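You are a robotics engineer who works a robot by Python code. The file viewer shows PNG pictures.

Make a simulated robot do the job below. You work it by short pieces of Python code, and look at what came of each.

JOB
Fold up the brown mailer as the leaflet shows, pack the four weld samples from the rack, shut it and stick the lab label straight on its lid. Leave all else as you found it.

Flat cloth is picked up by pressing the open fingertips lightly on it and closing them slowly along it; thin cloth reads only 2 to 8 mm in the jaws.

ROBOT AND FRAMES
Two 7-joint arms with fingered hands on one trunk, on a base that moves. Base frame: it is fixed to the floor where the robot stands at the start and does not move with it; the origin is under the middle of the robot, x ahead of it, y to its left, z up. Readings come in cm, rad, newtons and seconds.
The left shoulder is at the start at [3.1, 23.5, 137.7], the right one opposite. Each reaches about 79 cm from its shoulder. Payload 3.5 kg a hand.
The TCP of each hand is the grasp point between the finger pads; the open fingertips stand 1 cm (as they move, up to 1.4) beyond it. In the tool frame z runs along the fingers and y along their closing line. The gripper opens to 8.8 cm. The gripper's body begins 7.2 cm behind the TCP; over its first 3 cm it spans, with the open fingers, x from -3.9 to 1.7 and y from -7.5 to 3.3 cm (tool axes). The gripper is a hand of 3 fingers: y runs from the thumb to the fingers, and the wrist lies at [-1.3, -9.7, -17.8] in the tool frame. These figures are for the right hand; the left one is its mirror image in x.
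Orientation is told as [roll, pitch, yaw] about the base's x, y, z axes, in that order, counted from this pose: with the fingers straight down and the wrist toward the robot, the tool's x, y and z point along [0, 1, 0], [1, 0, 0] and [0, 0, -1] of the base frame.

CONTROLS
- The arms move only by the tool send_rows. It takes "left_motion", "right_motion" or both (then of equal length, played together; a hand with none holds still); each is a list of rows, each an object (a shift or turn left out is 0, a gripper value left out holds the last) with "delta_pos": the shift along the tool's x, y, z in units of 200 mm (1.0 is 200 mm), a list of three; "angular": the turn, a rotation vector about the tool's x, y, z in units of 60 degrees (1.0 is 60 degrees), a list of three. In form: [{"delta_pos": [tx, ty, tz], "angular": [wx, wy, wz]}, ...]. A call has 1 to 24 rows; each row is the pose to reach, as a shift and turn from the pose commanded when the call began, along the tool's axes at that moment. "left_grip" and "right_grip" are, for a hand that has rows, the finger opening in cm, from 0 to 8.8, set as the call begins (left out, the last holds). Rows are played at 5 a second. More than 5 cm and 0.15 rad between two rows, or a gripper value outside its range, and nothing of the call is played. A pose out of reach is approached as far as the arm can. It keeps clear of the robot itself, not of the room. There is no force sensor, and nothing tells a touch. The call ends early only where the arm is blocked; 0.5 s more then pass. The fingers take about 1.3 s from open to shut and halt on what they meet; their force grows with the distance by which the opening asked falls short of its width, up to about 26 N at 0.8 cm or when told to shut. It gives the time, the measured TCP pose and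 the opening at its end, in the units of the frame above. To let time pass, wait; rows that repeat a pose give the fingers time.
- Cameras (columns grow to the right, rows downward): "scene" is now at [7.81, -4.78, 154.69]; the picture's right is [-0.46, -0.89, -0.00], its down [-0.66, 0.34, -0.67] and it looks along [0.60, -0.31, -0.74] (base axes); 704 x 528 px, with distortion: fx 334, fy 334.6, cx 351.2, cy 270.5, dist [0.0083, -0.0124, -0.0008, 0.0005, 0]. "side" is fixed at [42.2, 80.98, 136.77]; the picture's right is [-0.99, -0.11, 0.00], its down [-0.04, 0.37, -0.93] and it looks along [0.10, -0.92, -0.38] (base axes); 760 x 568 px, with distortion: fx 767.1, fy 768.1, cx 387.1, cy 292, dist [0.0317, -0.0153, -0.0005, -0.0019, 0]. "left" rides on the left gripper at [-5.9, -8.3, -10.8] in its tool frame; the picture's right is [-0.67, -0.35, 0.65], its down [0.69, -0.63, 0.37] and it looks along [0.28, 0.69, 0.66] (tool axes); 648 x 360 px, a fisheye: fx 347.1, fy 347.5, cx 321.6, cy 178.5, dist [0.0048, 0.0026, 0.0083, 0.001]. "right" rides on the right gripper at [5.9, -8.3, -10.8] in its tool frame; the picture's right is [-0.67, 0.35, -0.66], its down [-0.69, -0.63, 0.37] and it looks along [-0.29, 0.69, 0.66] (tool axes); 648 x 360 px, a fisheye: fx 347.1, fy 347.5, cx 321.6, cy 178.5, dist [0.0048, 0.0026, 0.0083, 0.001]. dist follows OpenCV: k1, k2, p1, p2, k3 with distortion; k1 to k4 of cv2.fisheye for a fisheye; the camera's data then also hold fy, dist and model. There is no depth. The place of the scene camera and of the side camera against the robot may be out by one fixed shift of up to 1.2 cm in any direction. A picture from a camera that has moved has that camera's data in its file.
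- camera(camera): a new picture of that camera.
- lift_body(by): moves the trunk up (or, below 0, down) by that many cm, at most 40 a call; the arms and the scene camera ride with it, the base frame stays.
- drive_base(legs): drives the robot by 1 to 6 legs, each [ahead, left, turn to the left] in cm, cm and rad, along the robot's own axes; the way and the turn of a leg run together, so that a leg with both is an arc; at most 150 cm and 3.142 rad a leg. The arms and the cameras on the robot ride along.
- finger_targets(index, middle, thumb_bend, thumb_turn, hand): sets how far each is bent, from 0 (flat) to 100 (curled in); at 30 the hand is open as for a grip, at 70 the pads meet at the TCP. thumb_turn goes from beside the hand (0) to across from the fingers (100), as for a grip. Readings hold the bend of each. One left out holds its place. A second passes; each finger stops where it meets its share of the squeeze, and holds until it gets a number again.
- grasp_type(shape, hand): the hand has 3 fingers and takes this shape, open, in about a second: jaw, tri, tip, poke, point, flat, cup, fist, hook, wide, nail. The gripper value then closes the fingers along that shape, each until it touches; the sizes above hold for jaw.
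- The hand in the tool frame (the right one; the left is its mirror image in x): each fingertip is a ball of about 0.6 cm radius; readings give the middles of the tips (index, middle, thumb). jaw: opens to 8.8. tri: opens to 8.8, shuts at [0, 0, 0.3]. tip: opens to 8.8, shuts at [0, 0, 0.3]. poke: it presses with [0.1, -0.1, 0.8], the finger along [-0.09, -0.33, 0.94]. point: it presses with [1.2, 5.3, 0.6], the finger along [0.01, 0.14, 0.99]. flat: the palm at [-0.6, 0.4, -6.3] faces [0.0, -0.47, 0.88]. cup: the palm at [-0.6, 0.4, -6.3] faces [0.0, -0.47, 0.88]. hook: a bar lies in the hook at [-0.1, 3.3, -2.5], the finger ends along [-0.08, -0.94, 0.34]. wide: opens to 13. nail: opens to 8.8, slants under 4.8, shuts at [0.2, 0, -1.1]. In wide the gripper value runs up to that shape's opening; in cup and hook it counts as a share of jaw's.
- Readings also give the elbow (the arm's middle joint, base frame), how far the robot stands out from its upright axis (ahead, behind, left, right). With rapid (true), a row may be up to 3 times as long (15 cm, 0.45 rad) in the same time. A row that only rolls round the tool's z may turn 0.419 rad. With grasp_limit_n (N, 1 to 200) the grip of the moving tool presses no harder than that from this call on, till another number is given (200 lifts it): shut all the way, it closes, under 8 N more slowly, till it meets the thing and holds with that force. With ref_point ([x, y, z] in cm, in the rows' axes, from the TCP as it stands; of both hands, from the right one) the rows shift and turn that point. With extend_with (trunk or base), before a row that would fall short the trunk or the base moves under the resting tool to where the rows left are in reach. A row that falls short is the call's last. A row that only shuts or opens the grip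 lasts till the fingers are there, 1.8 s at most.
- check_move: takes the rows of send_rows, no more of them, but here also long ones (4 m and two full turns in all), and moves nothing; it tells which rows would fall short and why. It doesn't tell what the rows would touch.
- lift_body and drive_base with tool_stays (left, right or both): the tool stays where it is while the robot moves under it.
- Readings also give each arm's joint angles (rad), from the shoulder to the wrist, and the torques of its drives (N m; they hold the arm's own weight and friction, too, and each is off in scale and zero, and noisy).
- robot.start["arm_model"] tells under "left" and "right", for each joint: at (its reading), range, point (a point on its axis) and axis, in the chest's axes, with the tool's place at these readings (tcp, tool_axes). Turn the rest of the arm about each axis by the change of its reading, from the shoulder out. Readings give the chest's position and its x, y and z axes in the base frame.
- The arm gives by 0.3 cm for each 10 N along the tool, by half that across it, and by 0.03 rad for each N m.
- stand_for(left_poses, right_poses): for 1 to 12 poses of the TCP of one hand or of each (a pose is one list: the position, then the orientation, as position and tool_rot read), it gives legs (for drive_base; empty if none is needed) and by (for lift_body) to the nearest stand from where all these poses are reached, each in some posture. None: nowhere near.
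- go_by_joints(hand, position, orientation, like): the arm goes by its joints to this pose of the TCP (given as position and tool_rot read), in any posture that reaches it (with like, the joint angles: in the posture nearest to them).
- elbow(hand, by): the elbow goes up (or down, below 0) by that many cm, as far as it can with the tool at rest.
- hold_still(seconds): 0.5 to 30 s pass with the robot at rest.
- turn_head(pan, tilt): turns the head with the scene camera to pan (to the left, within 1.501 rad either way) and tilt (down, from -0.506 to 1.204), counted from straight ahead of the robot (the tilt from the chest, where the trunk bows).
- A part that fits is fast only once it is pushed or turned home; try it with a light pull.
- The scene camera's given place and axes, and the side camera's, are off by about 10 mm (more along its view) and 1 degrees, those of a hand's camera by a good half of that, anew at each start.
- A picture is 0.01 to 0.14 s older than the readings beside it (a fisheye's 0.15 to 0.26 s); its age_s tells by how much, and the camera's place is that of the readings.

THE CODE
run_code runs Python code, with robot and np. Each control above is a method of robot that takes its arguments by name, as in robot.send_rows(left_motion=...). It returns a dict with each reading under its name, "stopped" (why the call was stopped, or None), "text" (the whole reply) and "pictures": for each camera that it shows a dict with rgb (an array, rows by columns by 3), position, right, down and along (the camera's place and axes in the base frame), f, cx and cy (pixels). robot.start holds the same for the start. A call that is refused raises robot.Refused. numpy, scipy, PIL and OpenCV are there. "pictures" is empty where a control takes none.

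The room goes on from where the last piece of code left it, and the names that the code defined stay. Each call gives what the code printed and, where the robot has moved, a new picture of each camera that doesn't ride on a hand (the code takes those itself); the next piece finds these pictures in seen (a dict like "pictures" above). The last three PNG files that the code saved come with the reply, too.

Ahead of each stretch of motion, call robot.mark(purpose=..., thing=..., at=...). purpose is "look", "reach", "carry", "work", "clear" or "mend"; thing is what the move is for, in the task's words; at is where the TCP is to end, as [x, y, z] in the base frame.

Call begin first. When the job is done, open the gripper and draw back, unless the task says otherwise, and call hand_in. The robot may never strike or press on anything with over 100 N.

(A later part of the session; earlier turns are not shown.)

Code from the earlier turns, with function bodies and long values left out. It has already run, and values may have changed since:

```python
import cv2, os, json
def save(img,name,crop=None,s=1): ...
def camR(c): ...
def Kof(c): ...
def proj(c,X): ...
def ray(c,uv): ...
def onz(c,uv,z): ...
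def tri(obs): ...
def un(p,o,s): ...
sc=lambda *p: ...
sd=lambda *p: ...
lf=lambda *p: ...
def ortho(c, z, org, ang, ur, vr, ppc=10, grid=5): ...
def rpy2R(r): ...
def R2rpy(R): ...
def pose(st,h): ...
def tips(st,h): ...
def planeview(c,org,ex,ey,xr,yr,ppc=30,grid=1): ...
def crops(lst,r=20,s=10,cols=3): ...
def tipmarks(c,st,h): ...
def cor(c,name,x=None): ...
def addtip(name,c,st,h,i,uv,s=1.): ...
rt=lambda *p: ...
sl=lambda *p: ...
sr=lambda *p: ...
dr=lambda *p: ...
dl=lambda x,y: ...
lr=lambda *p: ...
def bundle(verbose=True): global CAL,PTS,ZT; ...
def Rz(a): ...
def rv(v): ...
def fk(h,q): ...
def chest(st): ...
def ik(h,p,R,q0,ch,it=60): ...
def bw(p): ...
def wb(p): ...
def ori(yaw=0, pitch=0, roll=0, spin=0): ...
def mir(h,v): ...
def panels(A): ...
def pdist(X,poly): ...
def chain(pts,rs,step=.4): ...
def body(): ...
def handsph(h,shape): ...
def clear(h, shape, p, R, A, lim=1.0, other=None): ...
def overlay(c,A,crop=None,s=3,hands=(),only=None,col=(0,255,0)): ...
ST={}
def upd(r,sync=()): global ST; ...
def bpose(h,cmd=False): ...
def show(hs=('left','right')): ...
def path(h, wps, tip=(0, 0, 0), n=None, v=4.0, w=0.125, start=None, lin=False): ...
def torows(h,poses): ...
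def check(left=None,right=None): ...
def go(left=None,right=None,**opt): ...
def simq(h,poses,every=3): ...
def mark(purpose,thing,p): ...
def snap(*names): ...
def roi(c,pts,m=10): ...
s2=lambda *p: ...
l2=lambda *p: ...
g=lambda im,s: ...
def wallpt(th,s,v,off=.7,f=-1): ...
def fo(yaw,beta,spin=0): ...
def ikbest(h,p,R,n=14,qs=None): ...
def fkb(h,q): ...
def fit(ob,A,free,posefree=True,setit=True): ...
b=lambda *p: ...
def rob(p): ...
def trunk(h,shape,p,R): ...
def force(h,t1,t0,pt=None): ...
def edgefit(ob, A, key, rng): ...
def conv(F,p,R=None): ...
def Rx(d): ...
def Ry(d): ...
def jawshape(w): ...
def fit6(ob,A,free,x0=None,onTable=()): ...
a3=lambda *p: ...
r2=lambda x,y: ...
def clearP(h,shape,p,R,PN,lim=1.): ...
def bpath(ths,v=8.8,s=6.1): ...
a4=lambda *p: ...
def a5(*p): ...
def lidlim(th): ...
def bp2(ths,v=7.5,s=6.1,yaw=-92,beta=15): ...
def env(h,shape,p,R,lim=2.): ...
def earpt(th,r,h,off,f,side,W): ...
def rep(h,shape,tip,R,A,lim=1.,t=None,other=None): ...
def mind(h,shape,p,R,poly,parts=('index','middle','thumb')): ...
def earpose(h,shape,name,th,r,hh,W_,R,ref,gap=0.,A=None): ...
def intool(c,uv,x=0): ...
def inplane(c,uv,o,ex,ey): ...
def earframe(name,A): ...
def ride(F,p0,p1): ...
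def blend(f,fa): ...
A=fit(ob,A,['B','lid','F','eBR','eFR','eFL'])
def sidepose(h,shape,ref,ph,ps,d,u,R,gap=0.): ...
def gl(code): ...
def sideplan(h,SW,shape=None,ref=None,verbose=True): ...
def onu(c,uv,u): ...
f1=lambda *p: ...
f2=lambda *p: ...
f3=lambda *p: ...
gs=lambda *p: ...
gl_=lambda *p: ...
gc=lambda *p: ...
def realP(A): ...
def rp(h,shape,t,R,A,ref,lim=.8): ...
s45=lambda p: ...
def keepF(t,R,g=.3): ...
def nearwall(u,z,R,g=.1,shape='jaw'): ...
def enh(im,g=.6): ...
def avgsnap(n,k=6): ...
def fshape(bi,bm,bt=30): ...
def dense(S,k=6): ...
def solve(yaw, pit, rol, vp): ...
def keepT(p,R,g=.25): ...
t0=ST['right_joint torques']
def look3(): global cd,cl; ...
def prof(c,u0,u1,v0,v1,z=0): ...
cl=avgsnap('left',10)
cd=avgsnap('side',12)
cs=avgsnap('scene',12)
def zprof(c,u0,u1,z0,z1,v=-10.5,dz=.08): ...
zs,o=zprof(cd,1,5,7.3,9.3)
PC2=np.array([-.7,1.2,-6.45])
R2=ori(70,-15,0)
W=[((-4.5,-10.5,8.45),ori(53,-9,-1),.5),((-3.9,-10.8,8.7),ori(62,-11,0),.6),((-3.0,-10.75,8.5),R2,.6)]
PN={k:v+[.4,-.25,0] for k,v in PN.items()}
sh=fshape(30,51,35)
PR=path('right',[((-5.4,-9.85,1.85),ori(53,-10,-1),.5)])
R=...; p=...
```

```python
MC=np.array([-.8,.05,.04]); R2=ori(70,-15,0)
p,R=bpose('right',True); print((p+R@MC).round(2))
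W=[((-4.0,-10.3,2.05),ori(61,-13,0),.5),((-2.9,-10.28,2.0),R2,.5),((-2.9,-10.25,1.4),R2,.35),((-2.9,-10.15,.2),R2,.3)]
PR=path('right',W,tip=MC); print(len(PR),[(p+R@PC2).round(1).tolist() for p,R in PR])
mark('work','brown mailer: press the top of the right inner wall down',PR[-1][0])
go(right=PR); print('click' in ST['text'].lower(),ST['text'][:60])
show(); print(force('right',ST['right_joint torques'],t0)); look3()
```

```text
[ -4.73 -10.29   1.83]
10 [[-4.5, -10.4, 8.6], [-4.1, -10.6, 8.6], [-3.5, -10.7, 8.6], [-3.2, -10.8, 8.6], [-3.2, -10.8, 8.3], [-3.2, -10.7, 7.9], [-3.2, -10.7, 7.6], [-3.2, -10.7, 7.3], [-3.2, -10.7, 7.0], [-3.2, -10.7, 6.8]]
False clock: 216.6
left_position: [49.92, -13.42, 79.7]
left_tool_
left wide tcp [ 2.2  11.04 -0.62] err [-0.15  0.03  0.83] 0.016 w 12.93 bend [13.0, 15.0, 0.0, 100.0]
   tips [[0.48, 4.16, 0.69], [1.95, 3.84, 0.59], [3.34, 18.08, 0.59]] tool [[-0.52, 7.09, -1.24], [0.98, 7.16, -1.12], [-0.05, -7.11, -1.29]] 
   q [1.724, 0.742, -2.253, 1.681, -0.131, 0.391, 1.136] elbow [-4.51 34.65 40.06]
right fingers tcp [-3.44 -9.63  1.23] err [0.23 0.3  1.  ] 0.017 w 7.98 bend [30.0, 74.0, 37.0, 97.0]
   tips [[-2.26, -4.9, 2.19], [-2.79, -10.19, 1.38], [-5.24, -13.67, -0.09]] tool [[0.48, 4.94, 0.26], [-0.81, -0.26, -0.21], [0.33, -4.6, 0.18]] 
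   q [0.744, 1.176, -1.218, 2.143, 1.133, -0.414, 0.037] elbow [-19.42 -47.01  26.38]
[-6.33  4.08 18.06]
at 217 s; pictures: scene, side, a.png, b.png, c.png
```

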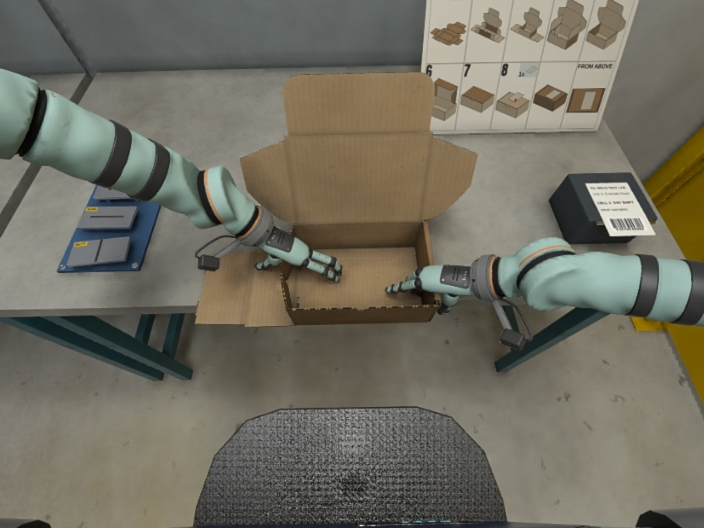

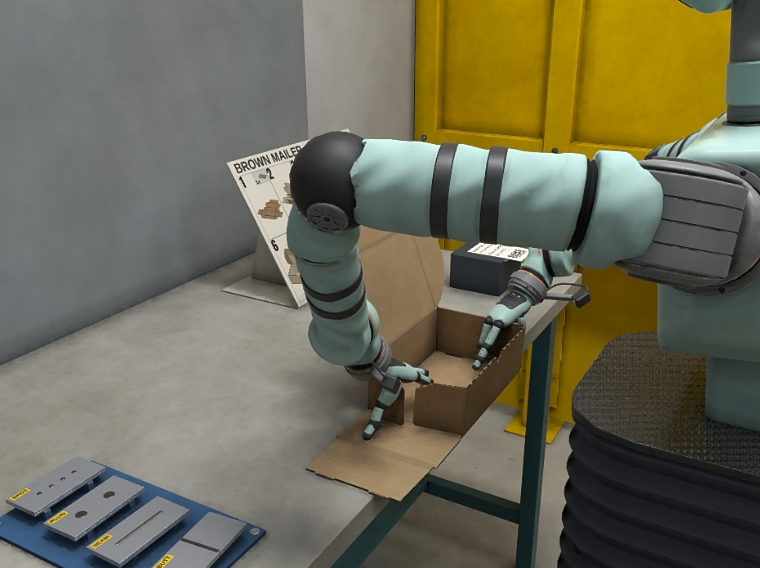

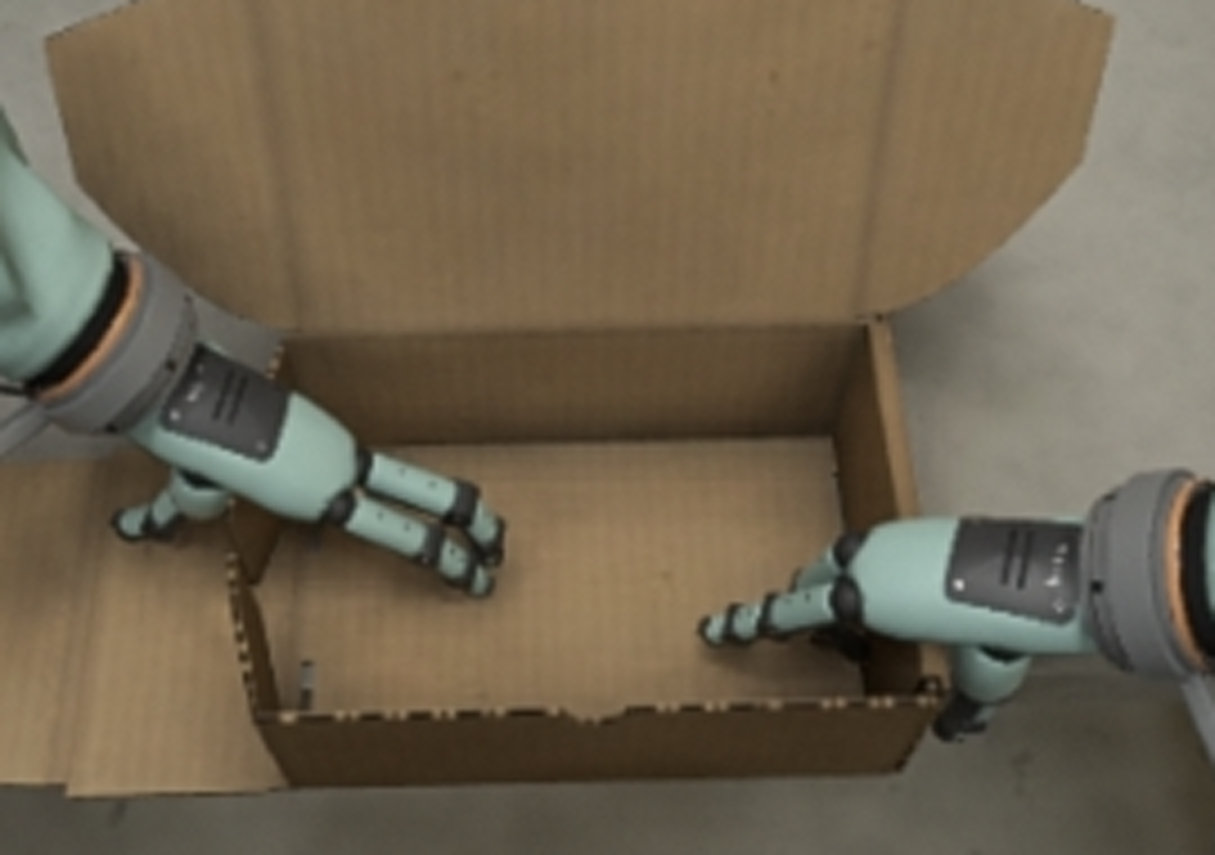

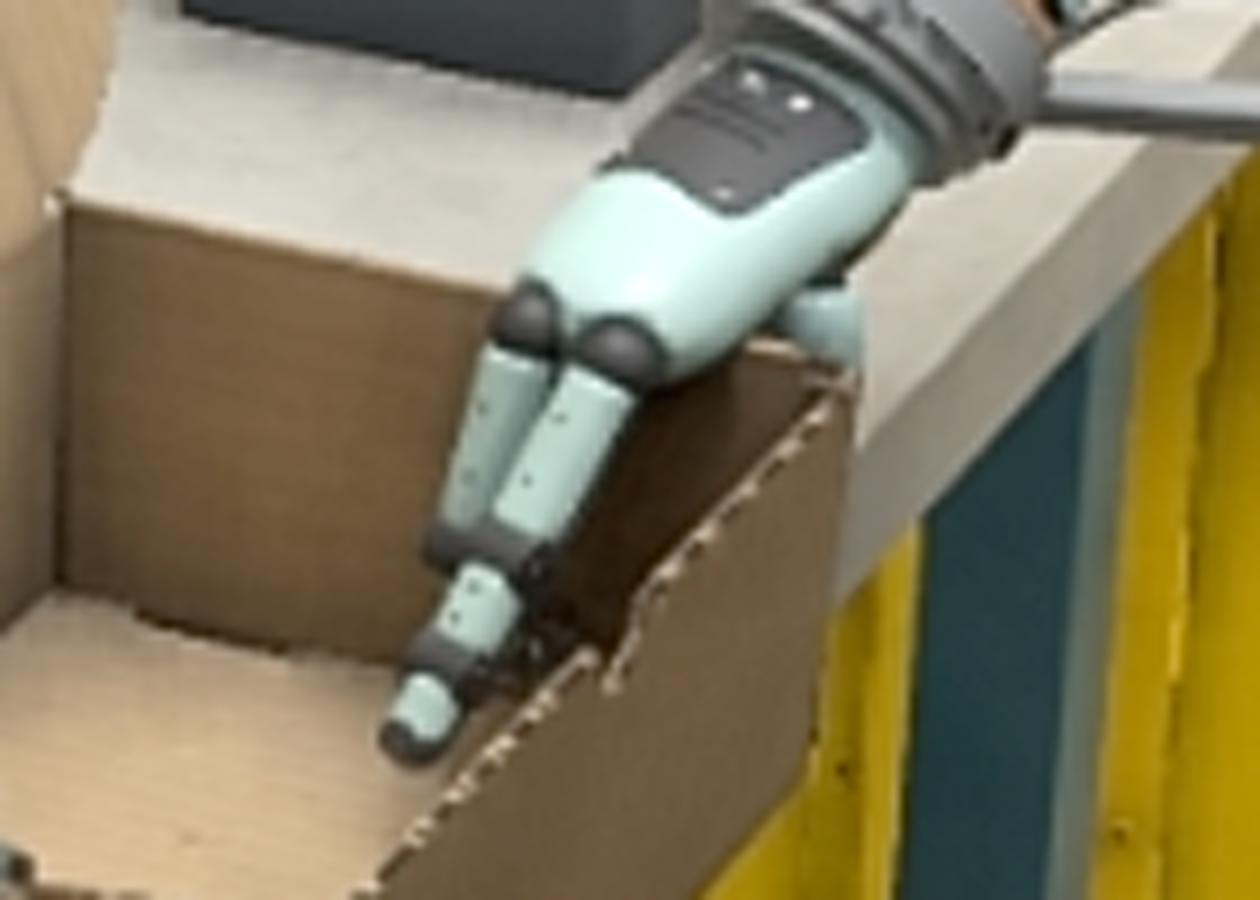

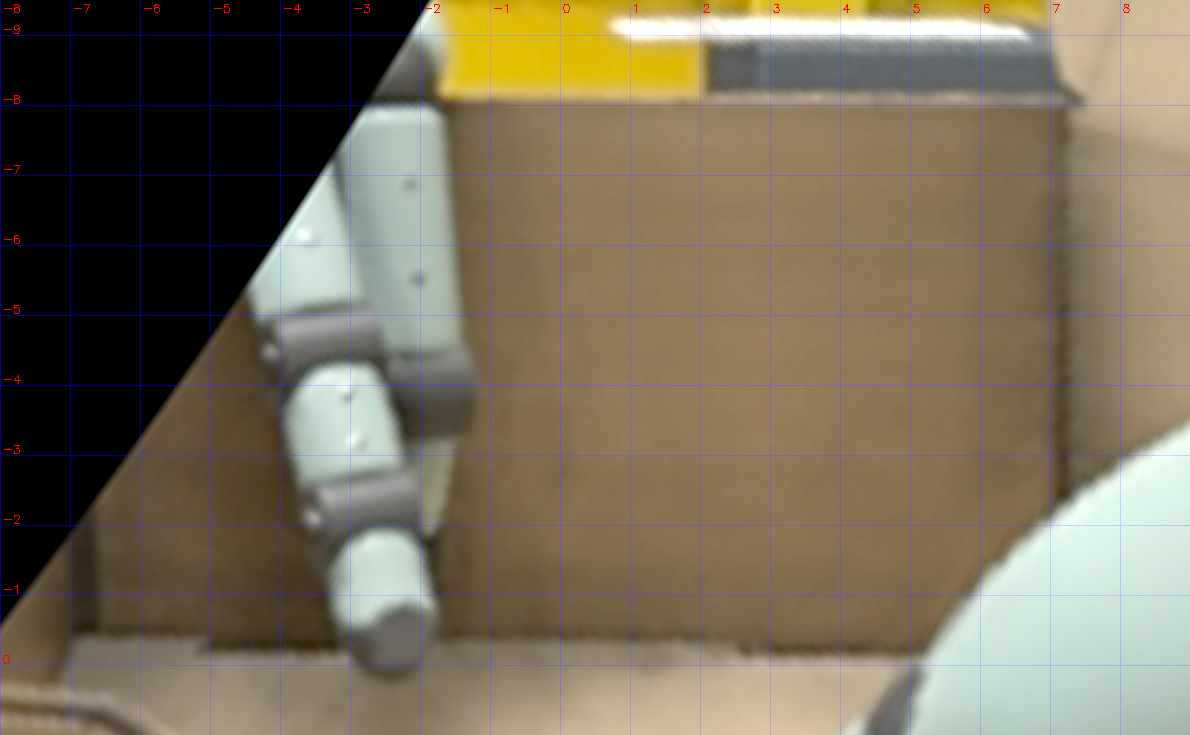

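```python
clA,cdA=cl,cd
t2=ST['right_joint torques']
p,R=bpose('right',True)
PR=path('right',[(p+[-.1,0,-.6],R,.2)])
mark('work','brown mailer: press the top of the right inner wall down',PR[-1][0])
go(right=PR); print('click' in ST['text'].lower(),ST['text'][:60])
show(); print(force('right',ST['right_joint torques'],t2)); look3()
for c in (cdA,cd):
    zs,o=zprof(c,2,5.5,7.5,8.8,dz=.1); print(' '.join('%.1f:%d/%d'%(z,x@[.3,.59,.11],x[0]-x[2]) for z,x in zip(zs,o)))
    zs,o=zprof(c,.5,2,-.5,1,dz=.1); print(' '.join('%.1f:%d'%(z,x@[.3,.59,.11]) for z,x in zip(zs,o)))
    zs,o=zprof(c,3.4,5.2,-.5,1,dz=.1); print(' '.join('%.1f:%d'%(z,x@[.3,.59,.11]) for z,x in zip(zs,o)))
```

```text
False clock: 217.8
left_position: [49.88, -13.44, 79.68]
left_tool
left wide tcp [ 2.17 11.01 -0.64] err [-0.18 -0.    0.81] 0.016 w 13.0 bend [13.0, 15.0, 0.0, 100.0]
   tips [[0.46, 4.13, 0.69], [1.94, 3.86, 0.59], [3.27, 18.03, 0.69]] tool [[-0.52, 7.09, -1.24], [0.98, 7.1, -1.13], [-0.09, -7.09, -1.42]] 
   q [1.724, 0.742, -2.253, 1.679, -0.131, 0.391, 1.138] elbow [-4.51 34.65 40.06]
right fingers tcp [-3.57 -9.61  0.98] err [0.2  0.32 1.35] 0.016 w 7.98 bend [30.0, 75.0, 37.0, 97.0]
   tips [[-2.38, -4.88, 1.95], [-2.92, -10.26, 1.18], [-5.37, -13.65, -0.34]] tool [[0.48, 4.94, 0.26], [-0.84, -0.33, -0.28], [0.33, -4.6, 0.18]] 
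   q [0.745, 1.173, -1.22, 2.14, 1.134, -0.412, 0.035] elbow [-19.15 -46.98  26.74]
[ 0.48 -1.19 10.  ]
7.5:64/39 7.6:63/39 7.7:61/39 7.8:58/39 7.9:57/40 8.0:70/40 8.1:100/38 8.2:136/34 8.3:161/28 8.4:169/22 8.5:167/17 8.6:165/14 8.7:164/13 8.8:164/12
-0.5:93 -0.4:88 -0.3:84 -0.2:80 -0.1:75 -0.0:71 0.1:68 0.2:59 0.3:45 0.4:35 0.5:36 0.6:38 0.7:40 0.8:40 0.9:41
-0.5:106 -0.4:106 -0.3:108 -0.2:104 -0.1:80 -0.0:43 0.1:22 0.2:24 0.3:32 0.4:37 0.5:40 0.6:41 0.7:41 0.8:41 0.9:41
7.5:63/39 7.6:63/39 7.7:61/39 7.8:57/39 7.9:57/40 8.0:70/40 8.1:100/38 8.2:136/34 8.3:162/28 8.4:169/22 8.5:167/17 8.6:165/14 8.7:164/13 8.8:164/12
-0.5:91 -0.4:87 -0.3:84 -0.2:79 -0.1:74 -0.0:70 0.1:66 0.2:57 0.3:44 0.4:35 0.5:36 0.6:39 0.7:40 0.8:40 0.9:41
-0.5:106 -0.4:106 -0.3:108 -0.2:104 -0.1:80 -0.0:43 0.1:22 0.2:24 0.3:33 0.4:38 0.5:40 0.6:41 0.7:42 0.8:42 0.9:42
at 218 s; pictures: scene, side, a.png, b.png, c.png
```

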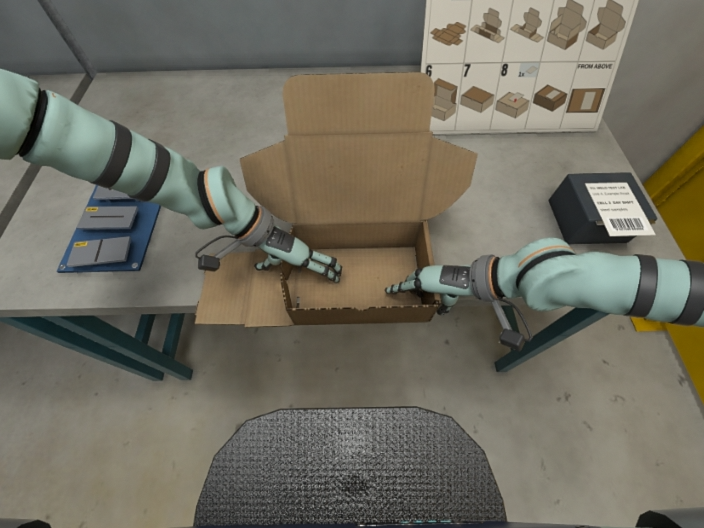

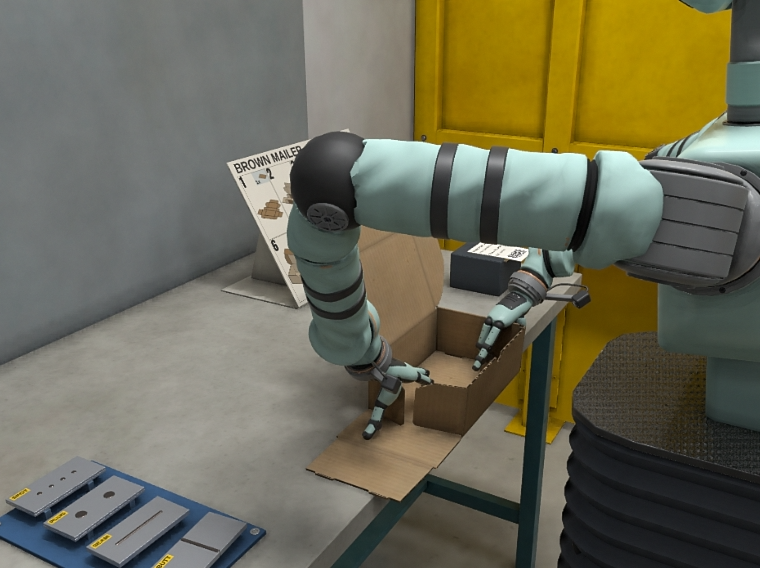

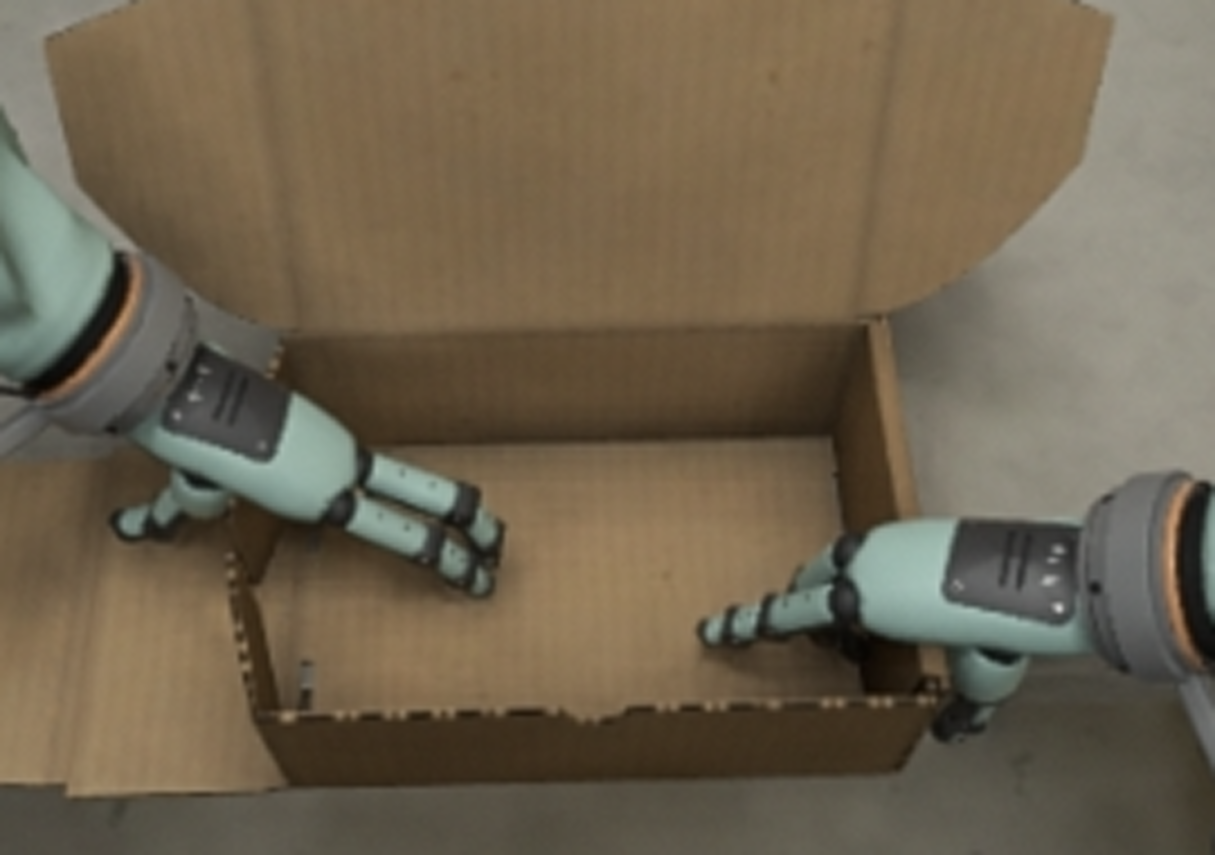

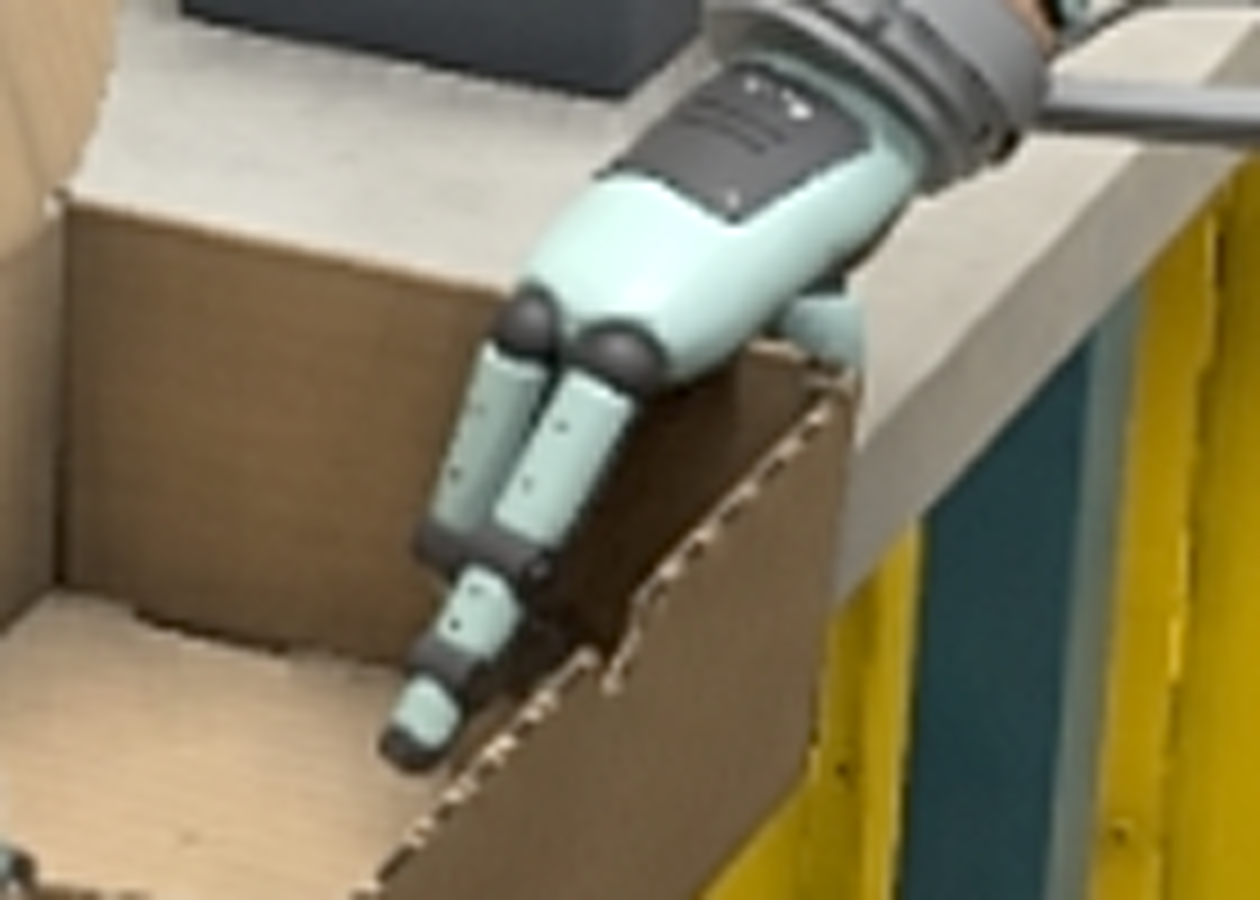

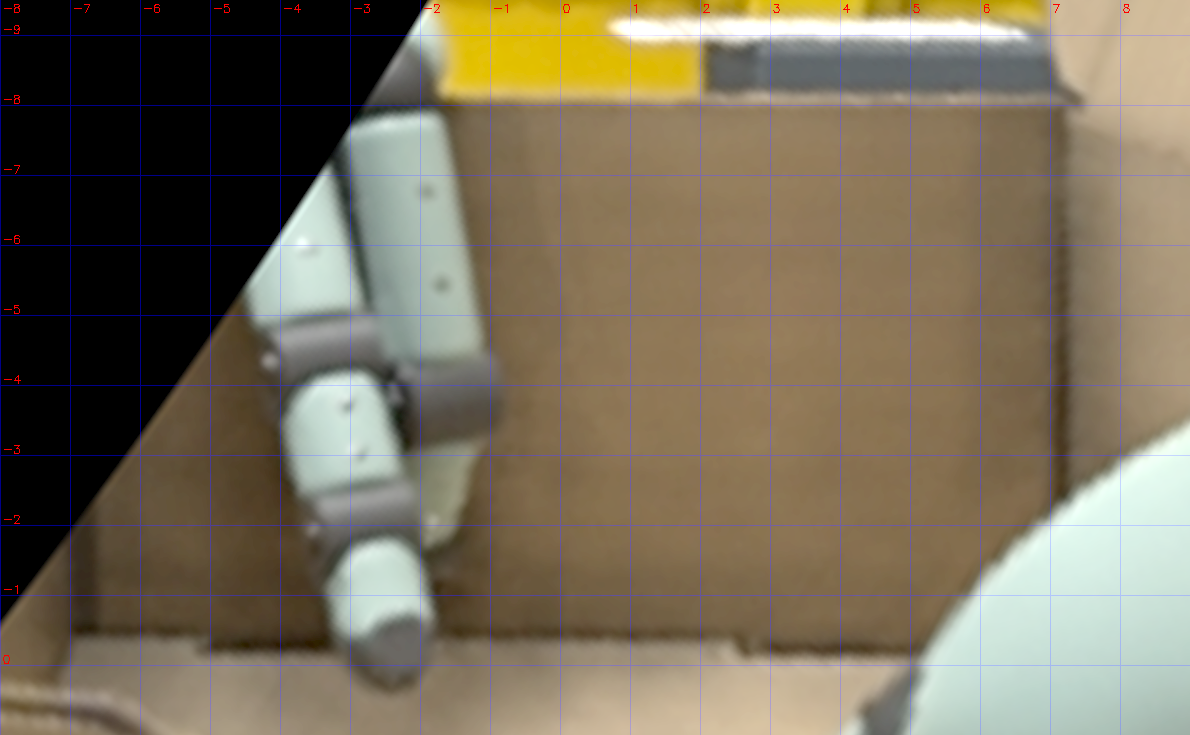

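```python
p,R=bpose('right',True)
PR=path('right',[(p+[.1,.1,2.2],R,.55)])
mark('work','brown mailer: check that the right tabs hold',PR[-1][0])
go(right=PR)
r=robot.finger_targets(middle=64,hand='right'); upd(r)
show(); look3()
zs,o=zprof(cd,2,5.5,7.5,8.8,dz=.1); print(' '.join('%.1f:%d/%d'%(z,x@[.3,.59,.11],x[0]-x[2]) for z,x in zip(zs,o)))
```

```text
left wide tcp [ 2.1  10.86 -0.7 ] err [-0.25 -0.16  0.75] 0.017 w 13.01 bend [13.0, 15.0, 0.0, 100.0]
   tips [[0.38, 3.98, 0.63], [1.85, 3.71, 0.54], [3.18, 17.88, 0.43]] tool [[-0.52, 7.09, -1.24], [0.98, 7.1, -1.13], [-0.11, -7.09, -1.23]] 
   q [1.723, 0.75, -2.25, 1.689, -0.133, 0.389, 1.133] elbow [-4.31 34.97 40.22]
right fingers tcp [-3.58 -9.7   1.83] err [0.09 0.13 0.  ] 0.001 w 8.0 bend [30.0, 52.0, 37.0, 96.0]
   tips [[-2.38, -4.99, 2.85], [-1.57, -7.83, 1.94], [-5.39, -13.72, 0.47]] tool [[0.48, 4.94, 0.26], [-1.25, 2.39, 0.52], [0.33, -4.6, 0.18]] 
   q [0.754, 1.196, -1.216, 2.164, 1.15, -0.407, 0.042] elbow [-19.09 -47.48  27.1 ]
7.5:96/52 7.6:96/51 7.7:97/51 7.8:97/50 7.9:97/49 8.0:94/48 8.1:90/46 8.2:86/44 8.3:93/40 8.4:121/34 8.5:153/27 8.6:168/21 8.7:168/16 8.8:164/13
at 220 s; pictures: scene, side, a.png, b.png, c.png
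```

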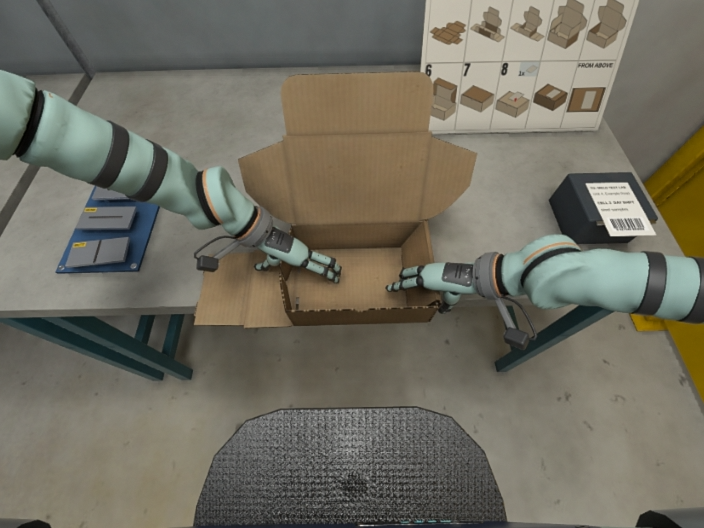

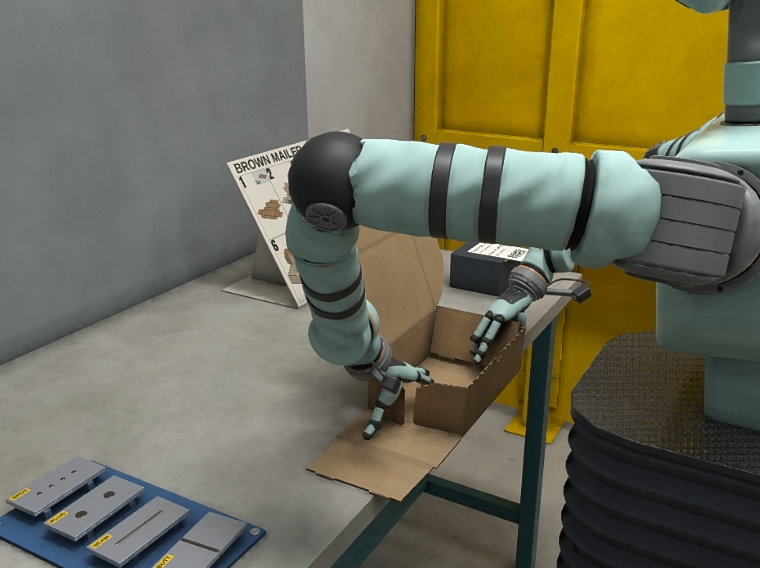

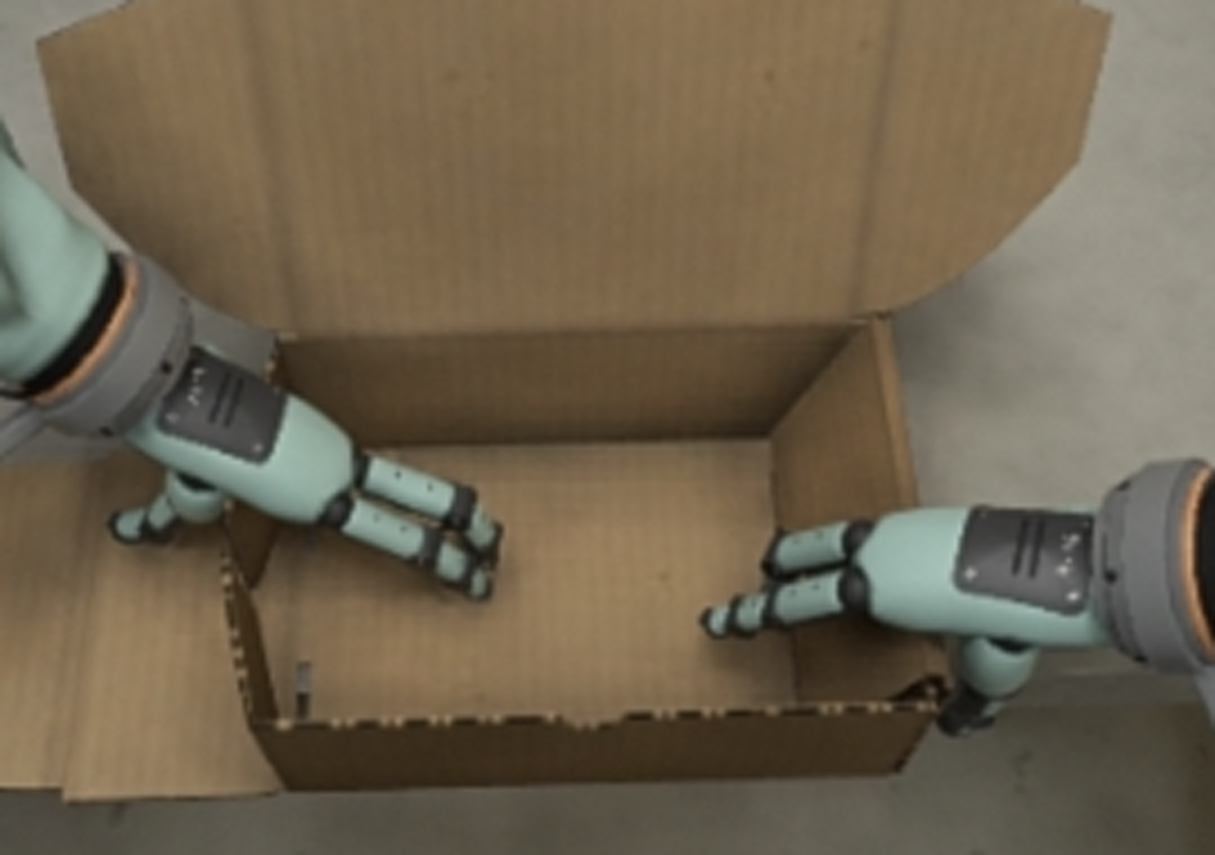

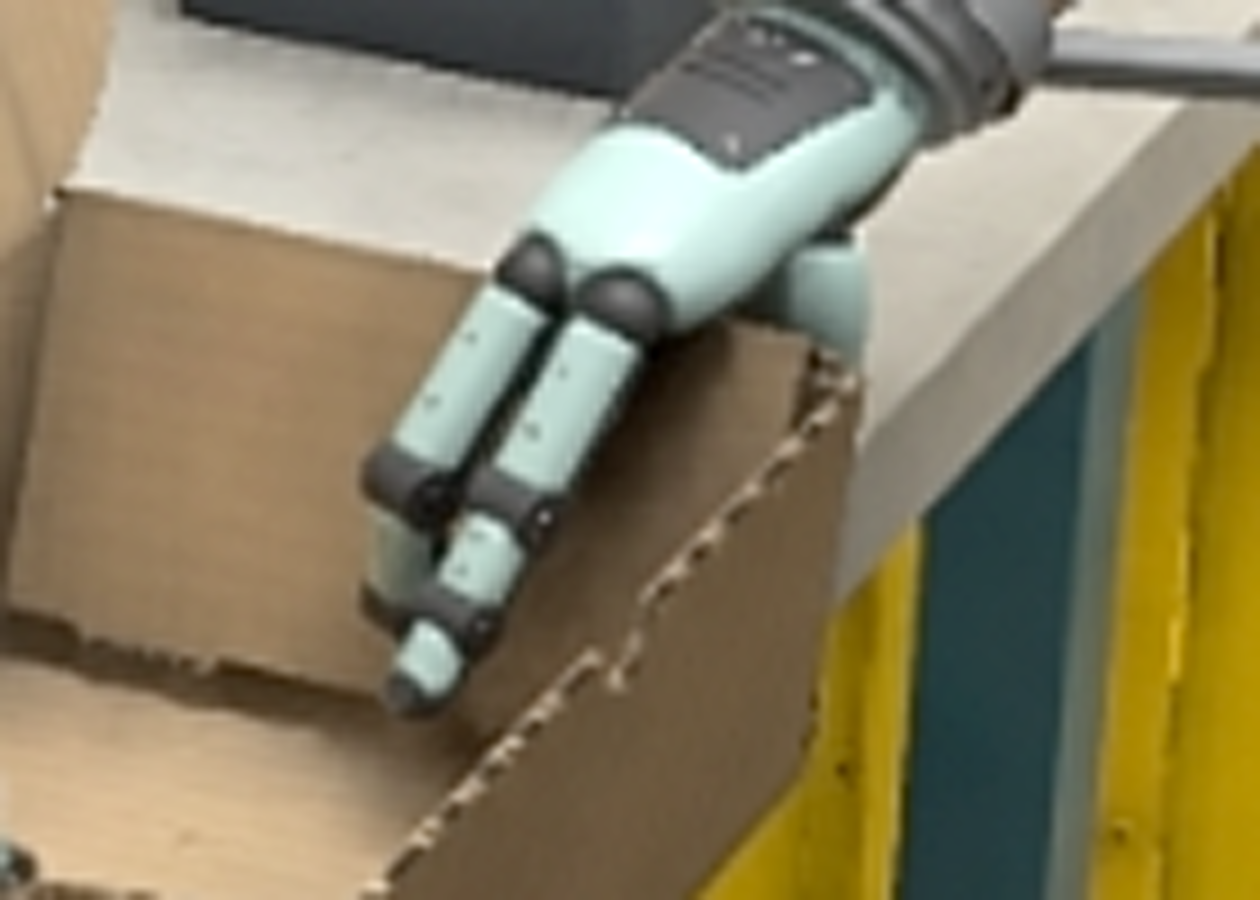

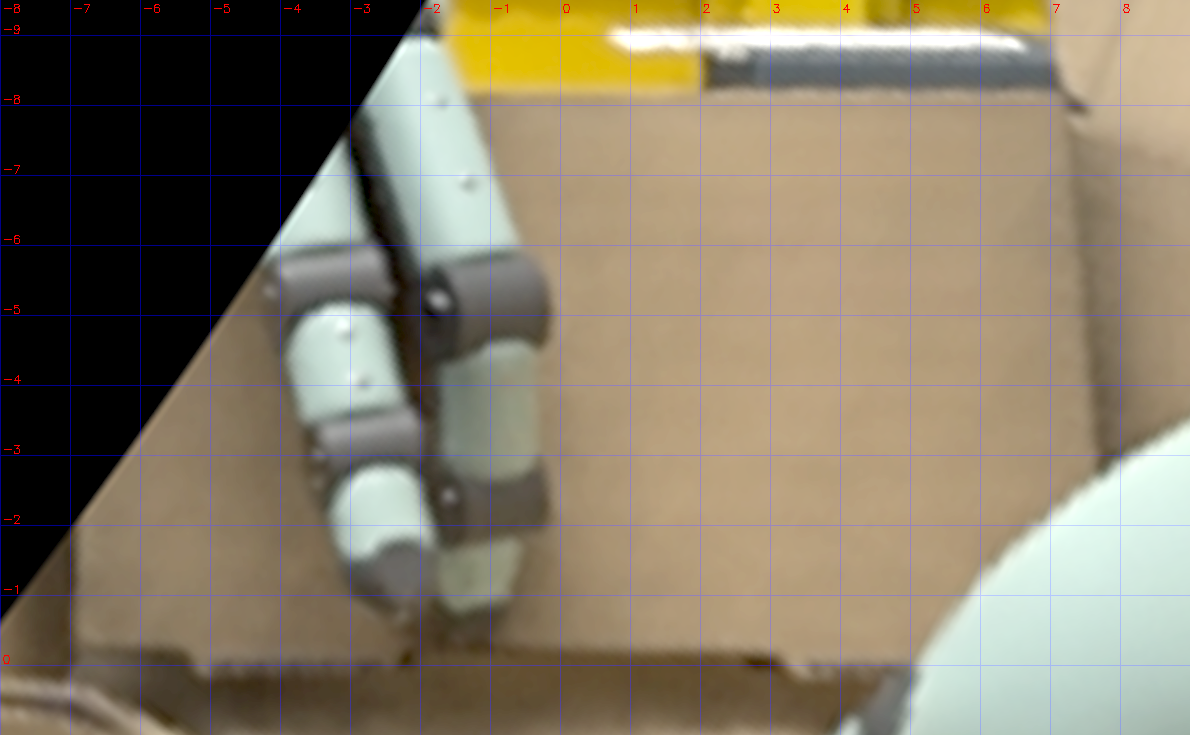

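```python
PC3=np.array([-.5,.3,-6.44]); R3=ori(48,-15,0)
p,R=bpose('right',True); print((p+R@PC3).round(2))
W=[((-4.6,-11.5,8.75),ori(62,-15,0),.7),((-6.0,-11.4,8.8),ori(53,-15,0),.7),((-5.75,-11.0,8.6),R3,.5)]
PR=path('right',W,tip=PC3); print(len(PR))
PN=realP({**A,'F':89,'oR':89,'iR':160}); PN={k:v+[.5,-.33,0] for k,v in PN.items()}
sh=fshape(30,52,35)
for p,R in PR: print(p.round(1),(p+R@[-1.2,2.4,.5]).round(1),(p+R@[.48,-2.75,-6.2]).round(1),[s for s in clearP('right',sh,p,R,PN,.6) if 'eBR' not in s and 'eFR' not in s],env('right',sh,p,R,2.5))
p,R=PR[-1]; print('middle at 74',(p+R@[-.81,-.2,-.15]).round(2))
# reference: the earlier pose that held F at 88.6
print(clearP('right',sh,np.array([-5.45,-9.43,1.59]),ori(50,-9,-1),{k:v+[-.05,.05,0] for k,v in PN.items() if k in('F','oR')},.8), clearP('right',sh,np.array([-5.22,-9.68,1.81]),ori(53,-10,-1),{k:v+[-.05,.05,0] for k,v in PN.items() if k in('F','oR')},.8))
```

```text
[ -3.67 -11.3    8.12]
5
[ -4.1 -10.    2.3] [-2.  -8.3  2.4] [ -6.3 -13.7   7.6] ['middle-iR 0.3'] []
[ -4.5 -10.1   2.5] [-2.3 -8.5  2.6] [ -7.  -13.5   7.7] ['middle-iR 0.2', 'thumb-oR 0.5', 'thumb-rR 0.6'] []
[ -5.3 -10.    2.5] [-2.9 -8.7  2.6] [ -8.  -13.3   7.8] ['middle-iR 0.1'] []
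[ -5.6 -10.    2.5] [-3.1 -8.8  2.6] [ -8.5 -13.1   7.8] ['middle-iR -0.0'] []
[-5.2 -9.6  2.3] [-2.7 -8.6  2.4] [ -8.4 -12.5   7.6] ['middle-iR 0.1', 'thumb-F 0.3', 'thumb-oR 0.3'] []
middle at 74 [ -4.75 -10.36   2.39]
['palm-F 0.5', 'palm-oR 0.8', 'thumb-F -0.3', 'thumb-oR -0.2'] ['palm-F 0.7', 'thumb-F -0.2', 'thumb-oR -0.2']
at 220 s; pictures: none, as the robot has not moved
```

```python
PFs=PN['F']+[-.05,.05,0]
def keepT2(t,R,g):
    t=np.array(t,float)
    for i in range(25): t[0]+=np.clip(mind('right',sh,t-R@PC3,R,PFs,('thumb',))-g,-.3,.3)
    return t
tE=keepT2((-5.5,-10.85,8.55),R3,-.22); print(tE)
W=[((-4.6,-11.5,8.75),ori(62,-15,0),.7),((-5.9,-11.3,8.8),ori(53,-15,0),.7),(tE,R3,.4)]
PR=path('right',W,tip=PC3)
mark('mend','brown mailer: right inner wall, with the front wall held upright',PR[-1][0])
go(right=PR)
for i in range(5):
    b0=ST['right_bend'][1]
    r=robot.finger_targets(middle=80,hand='right'); upd(r)
    p,R=bpose('right'); tip=p+R@np.array(ST['right_fingertips'][1]); print(ST['right_bend'],tip.round(2),force('right',ST['right_joint torques'],t0))
    if tip[1]<-9.7 or ST['right_bend'][1]-b0<2: break
show(('right',)); look3()
```

```text
[ -5.03 -10.85   8.55]
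[30.0, 58.0, 38.0, 96.0] [-2.41 -8.89  2.46] [-4.15 -3.9   3.03]
[30.0, 63.0, 38.0, 96.0] [-3.06 -9.25  2.18] [-1.97 -0.71  0.88]
[30.0, 71.0, 39.0, 96.0] [-3.56 -9.65  2.35] [-2.59 -1.72  1.53]
[30.0, 74.0, 39.0, 96.0] [ -4.09 -10.22   2.61] [-2.21 -1.96  0.89]
right fingers tcp [-4.58 -9.46  2.36] err [-0.1   0.03  0.11] 0.005 w 7.73 bend [30.0, 74.0, 39.0, 96.0]
   tips [[-1.71, -5.53, 3.4], [-4.09, -10.22, 2.61], [-7.6, -12.1, 0.97]] tool [[0.48, 4.94, 0.26], [-0.87, -0.17, -0.3], [0.49, -4.21, 0.3]] 
   q [0.332, 1.005, -0.829, 2.332, 0.63, -0.855, 0.705] elbow [-26.11 -46.16  18.99]
at 226 s; pictures: scene, side, a.png, b.png, c.png
```

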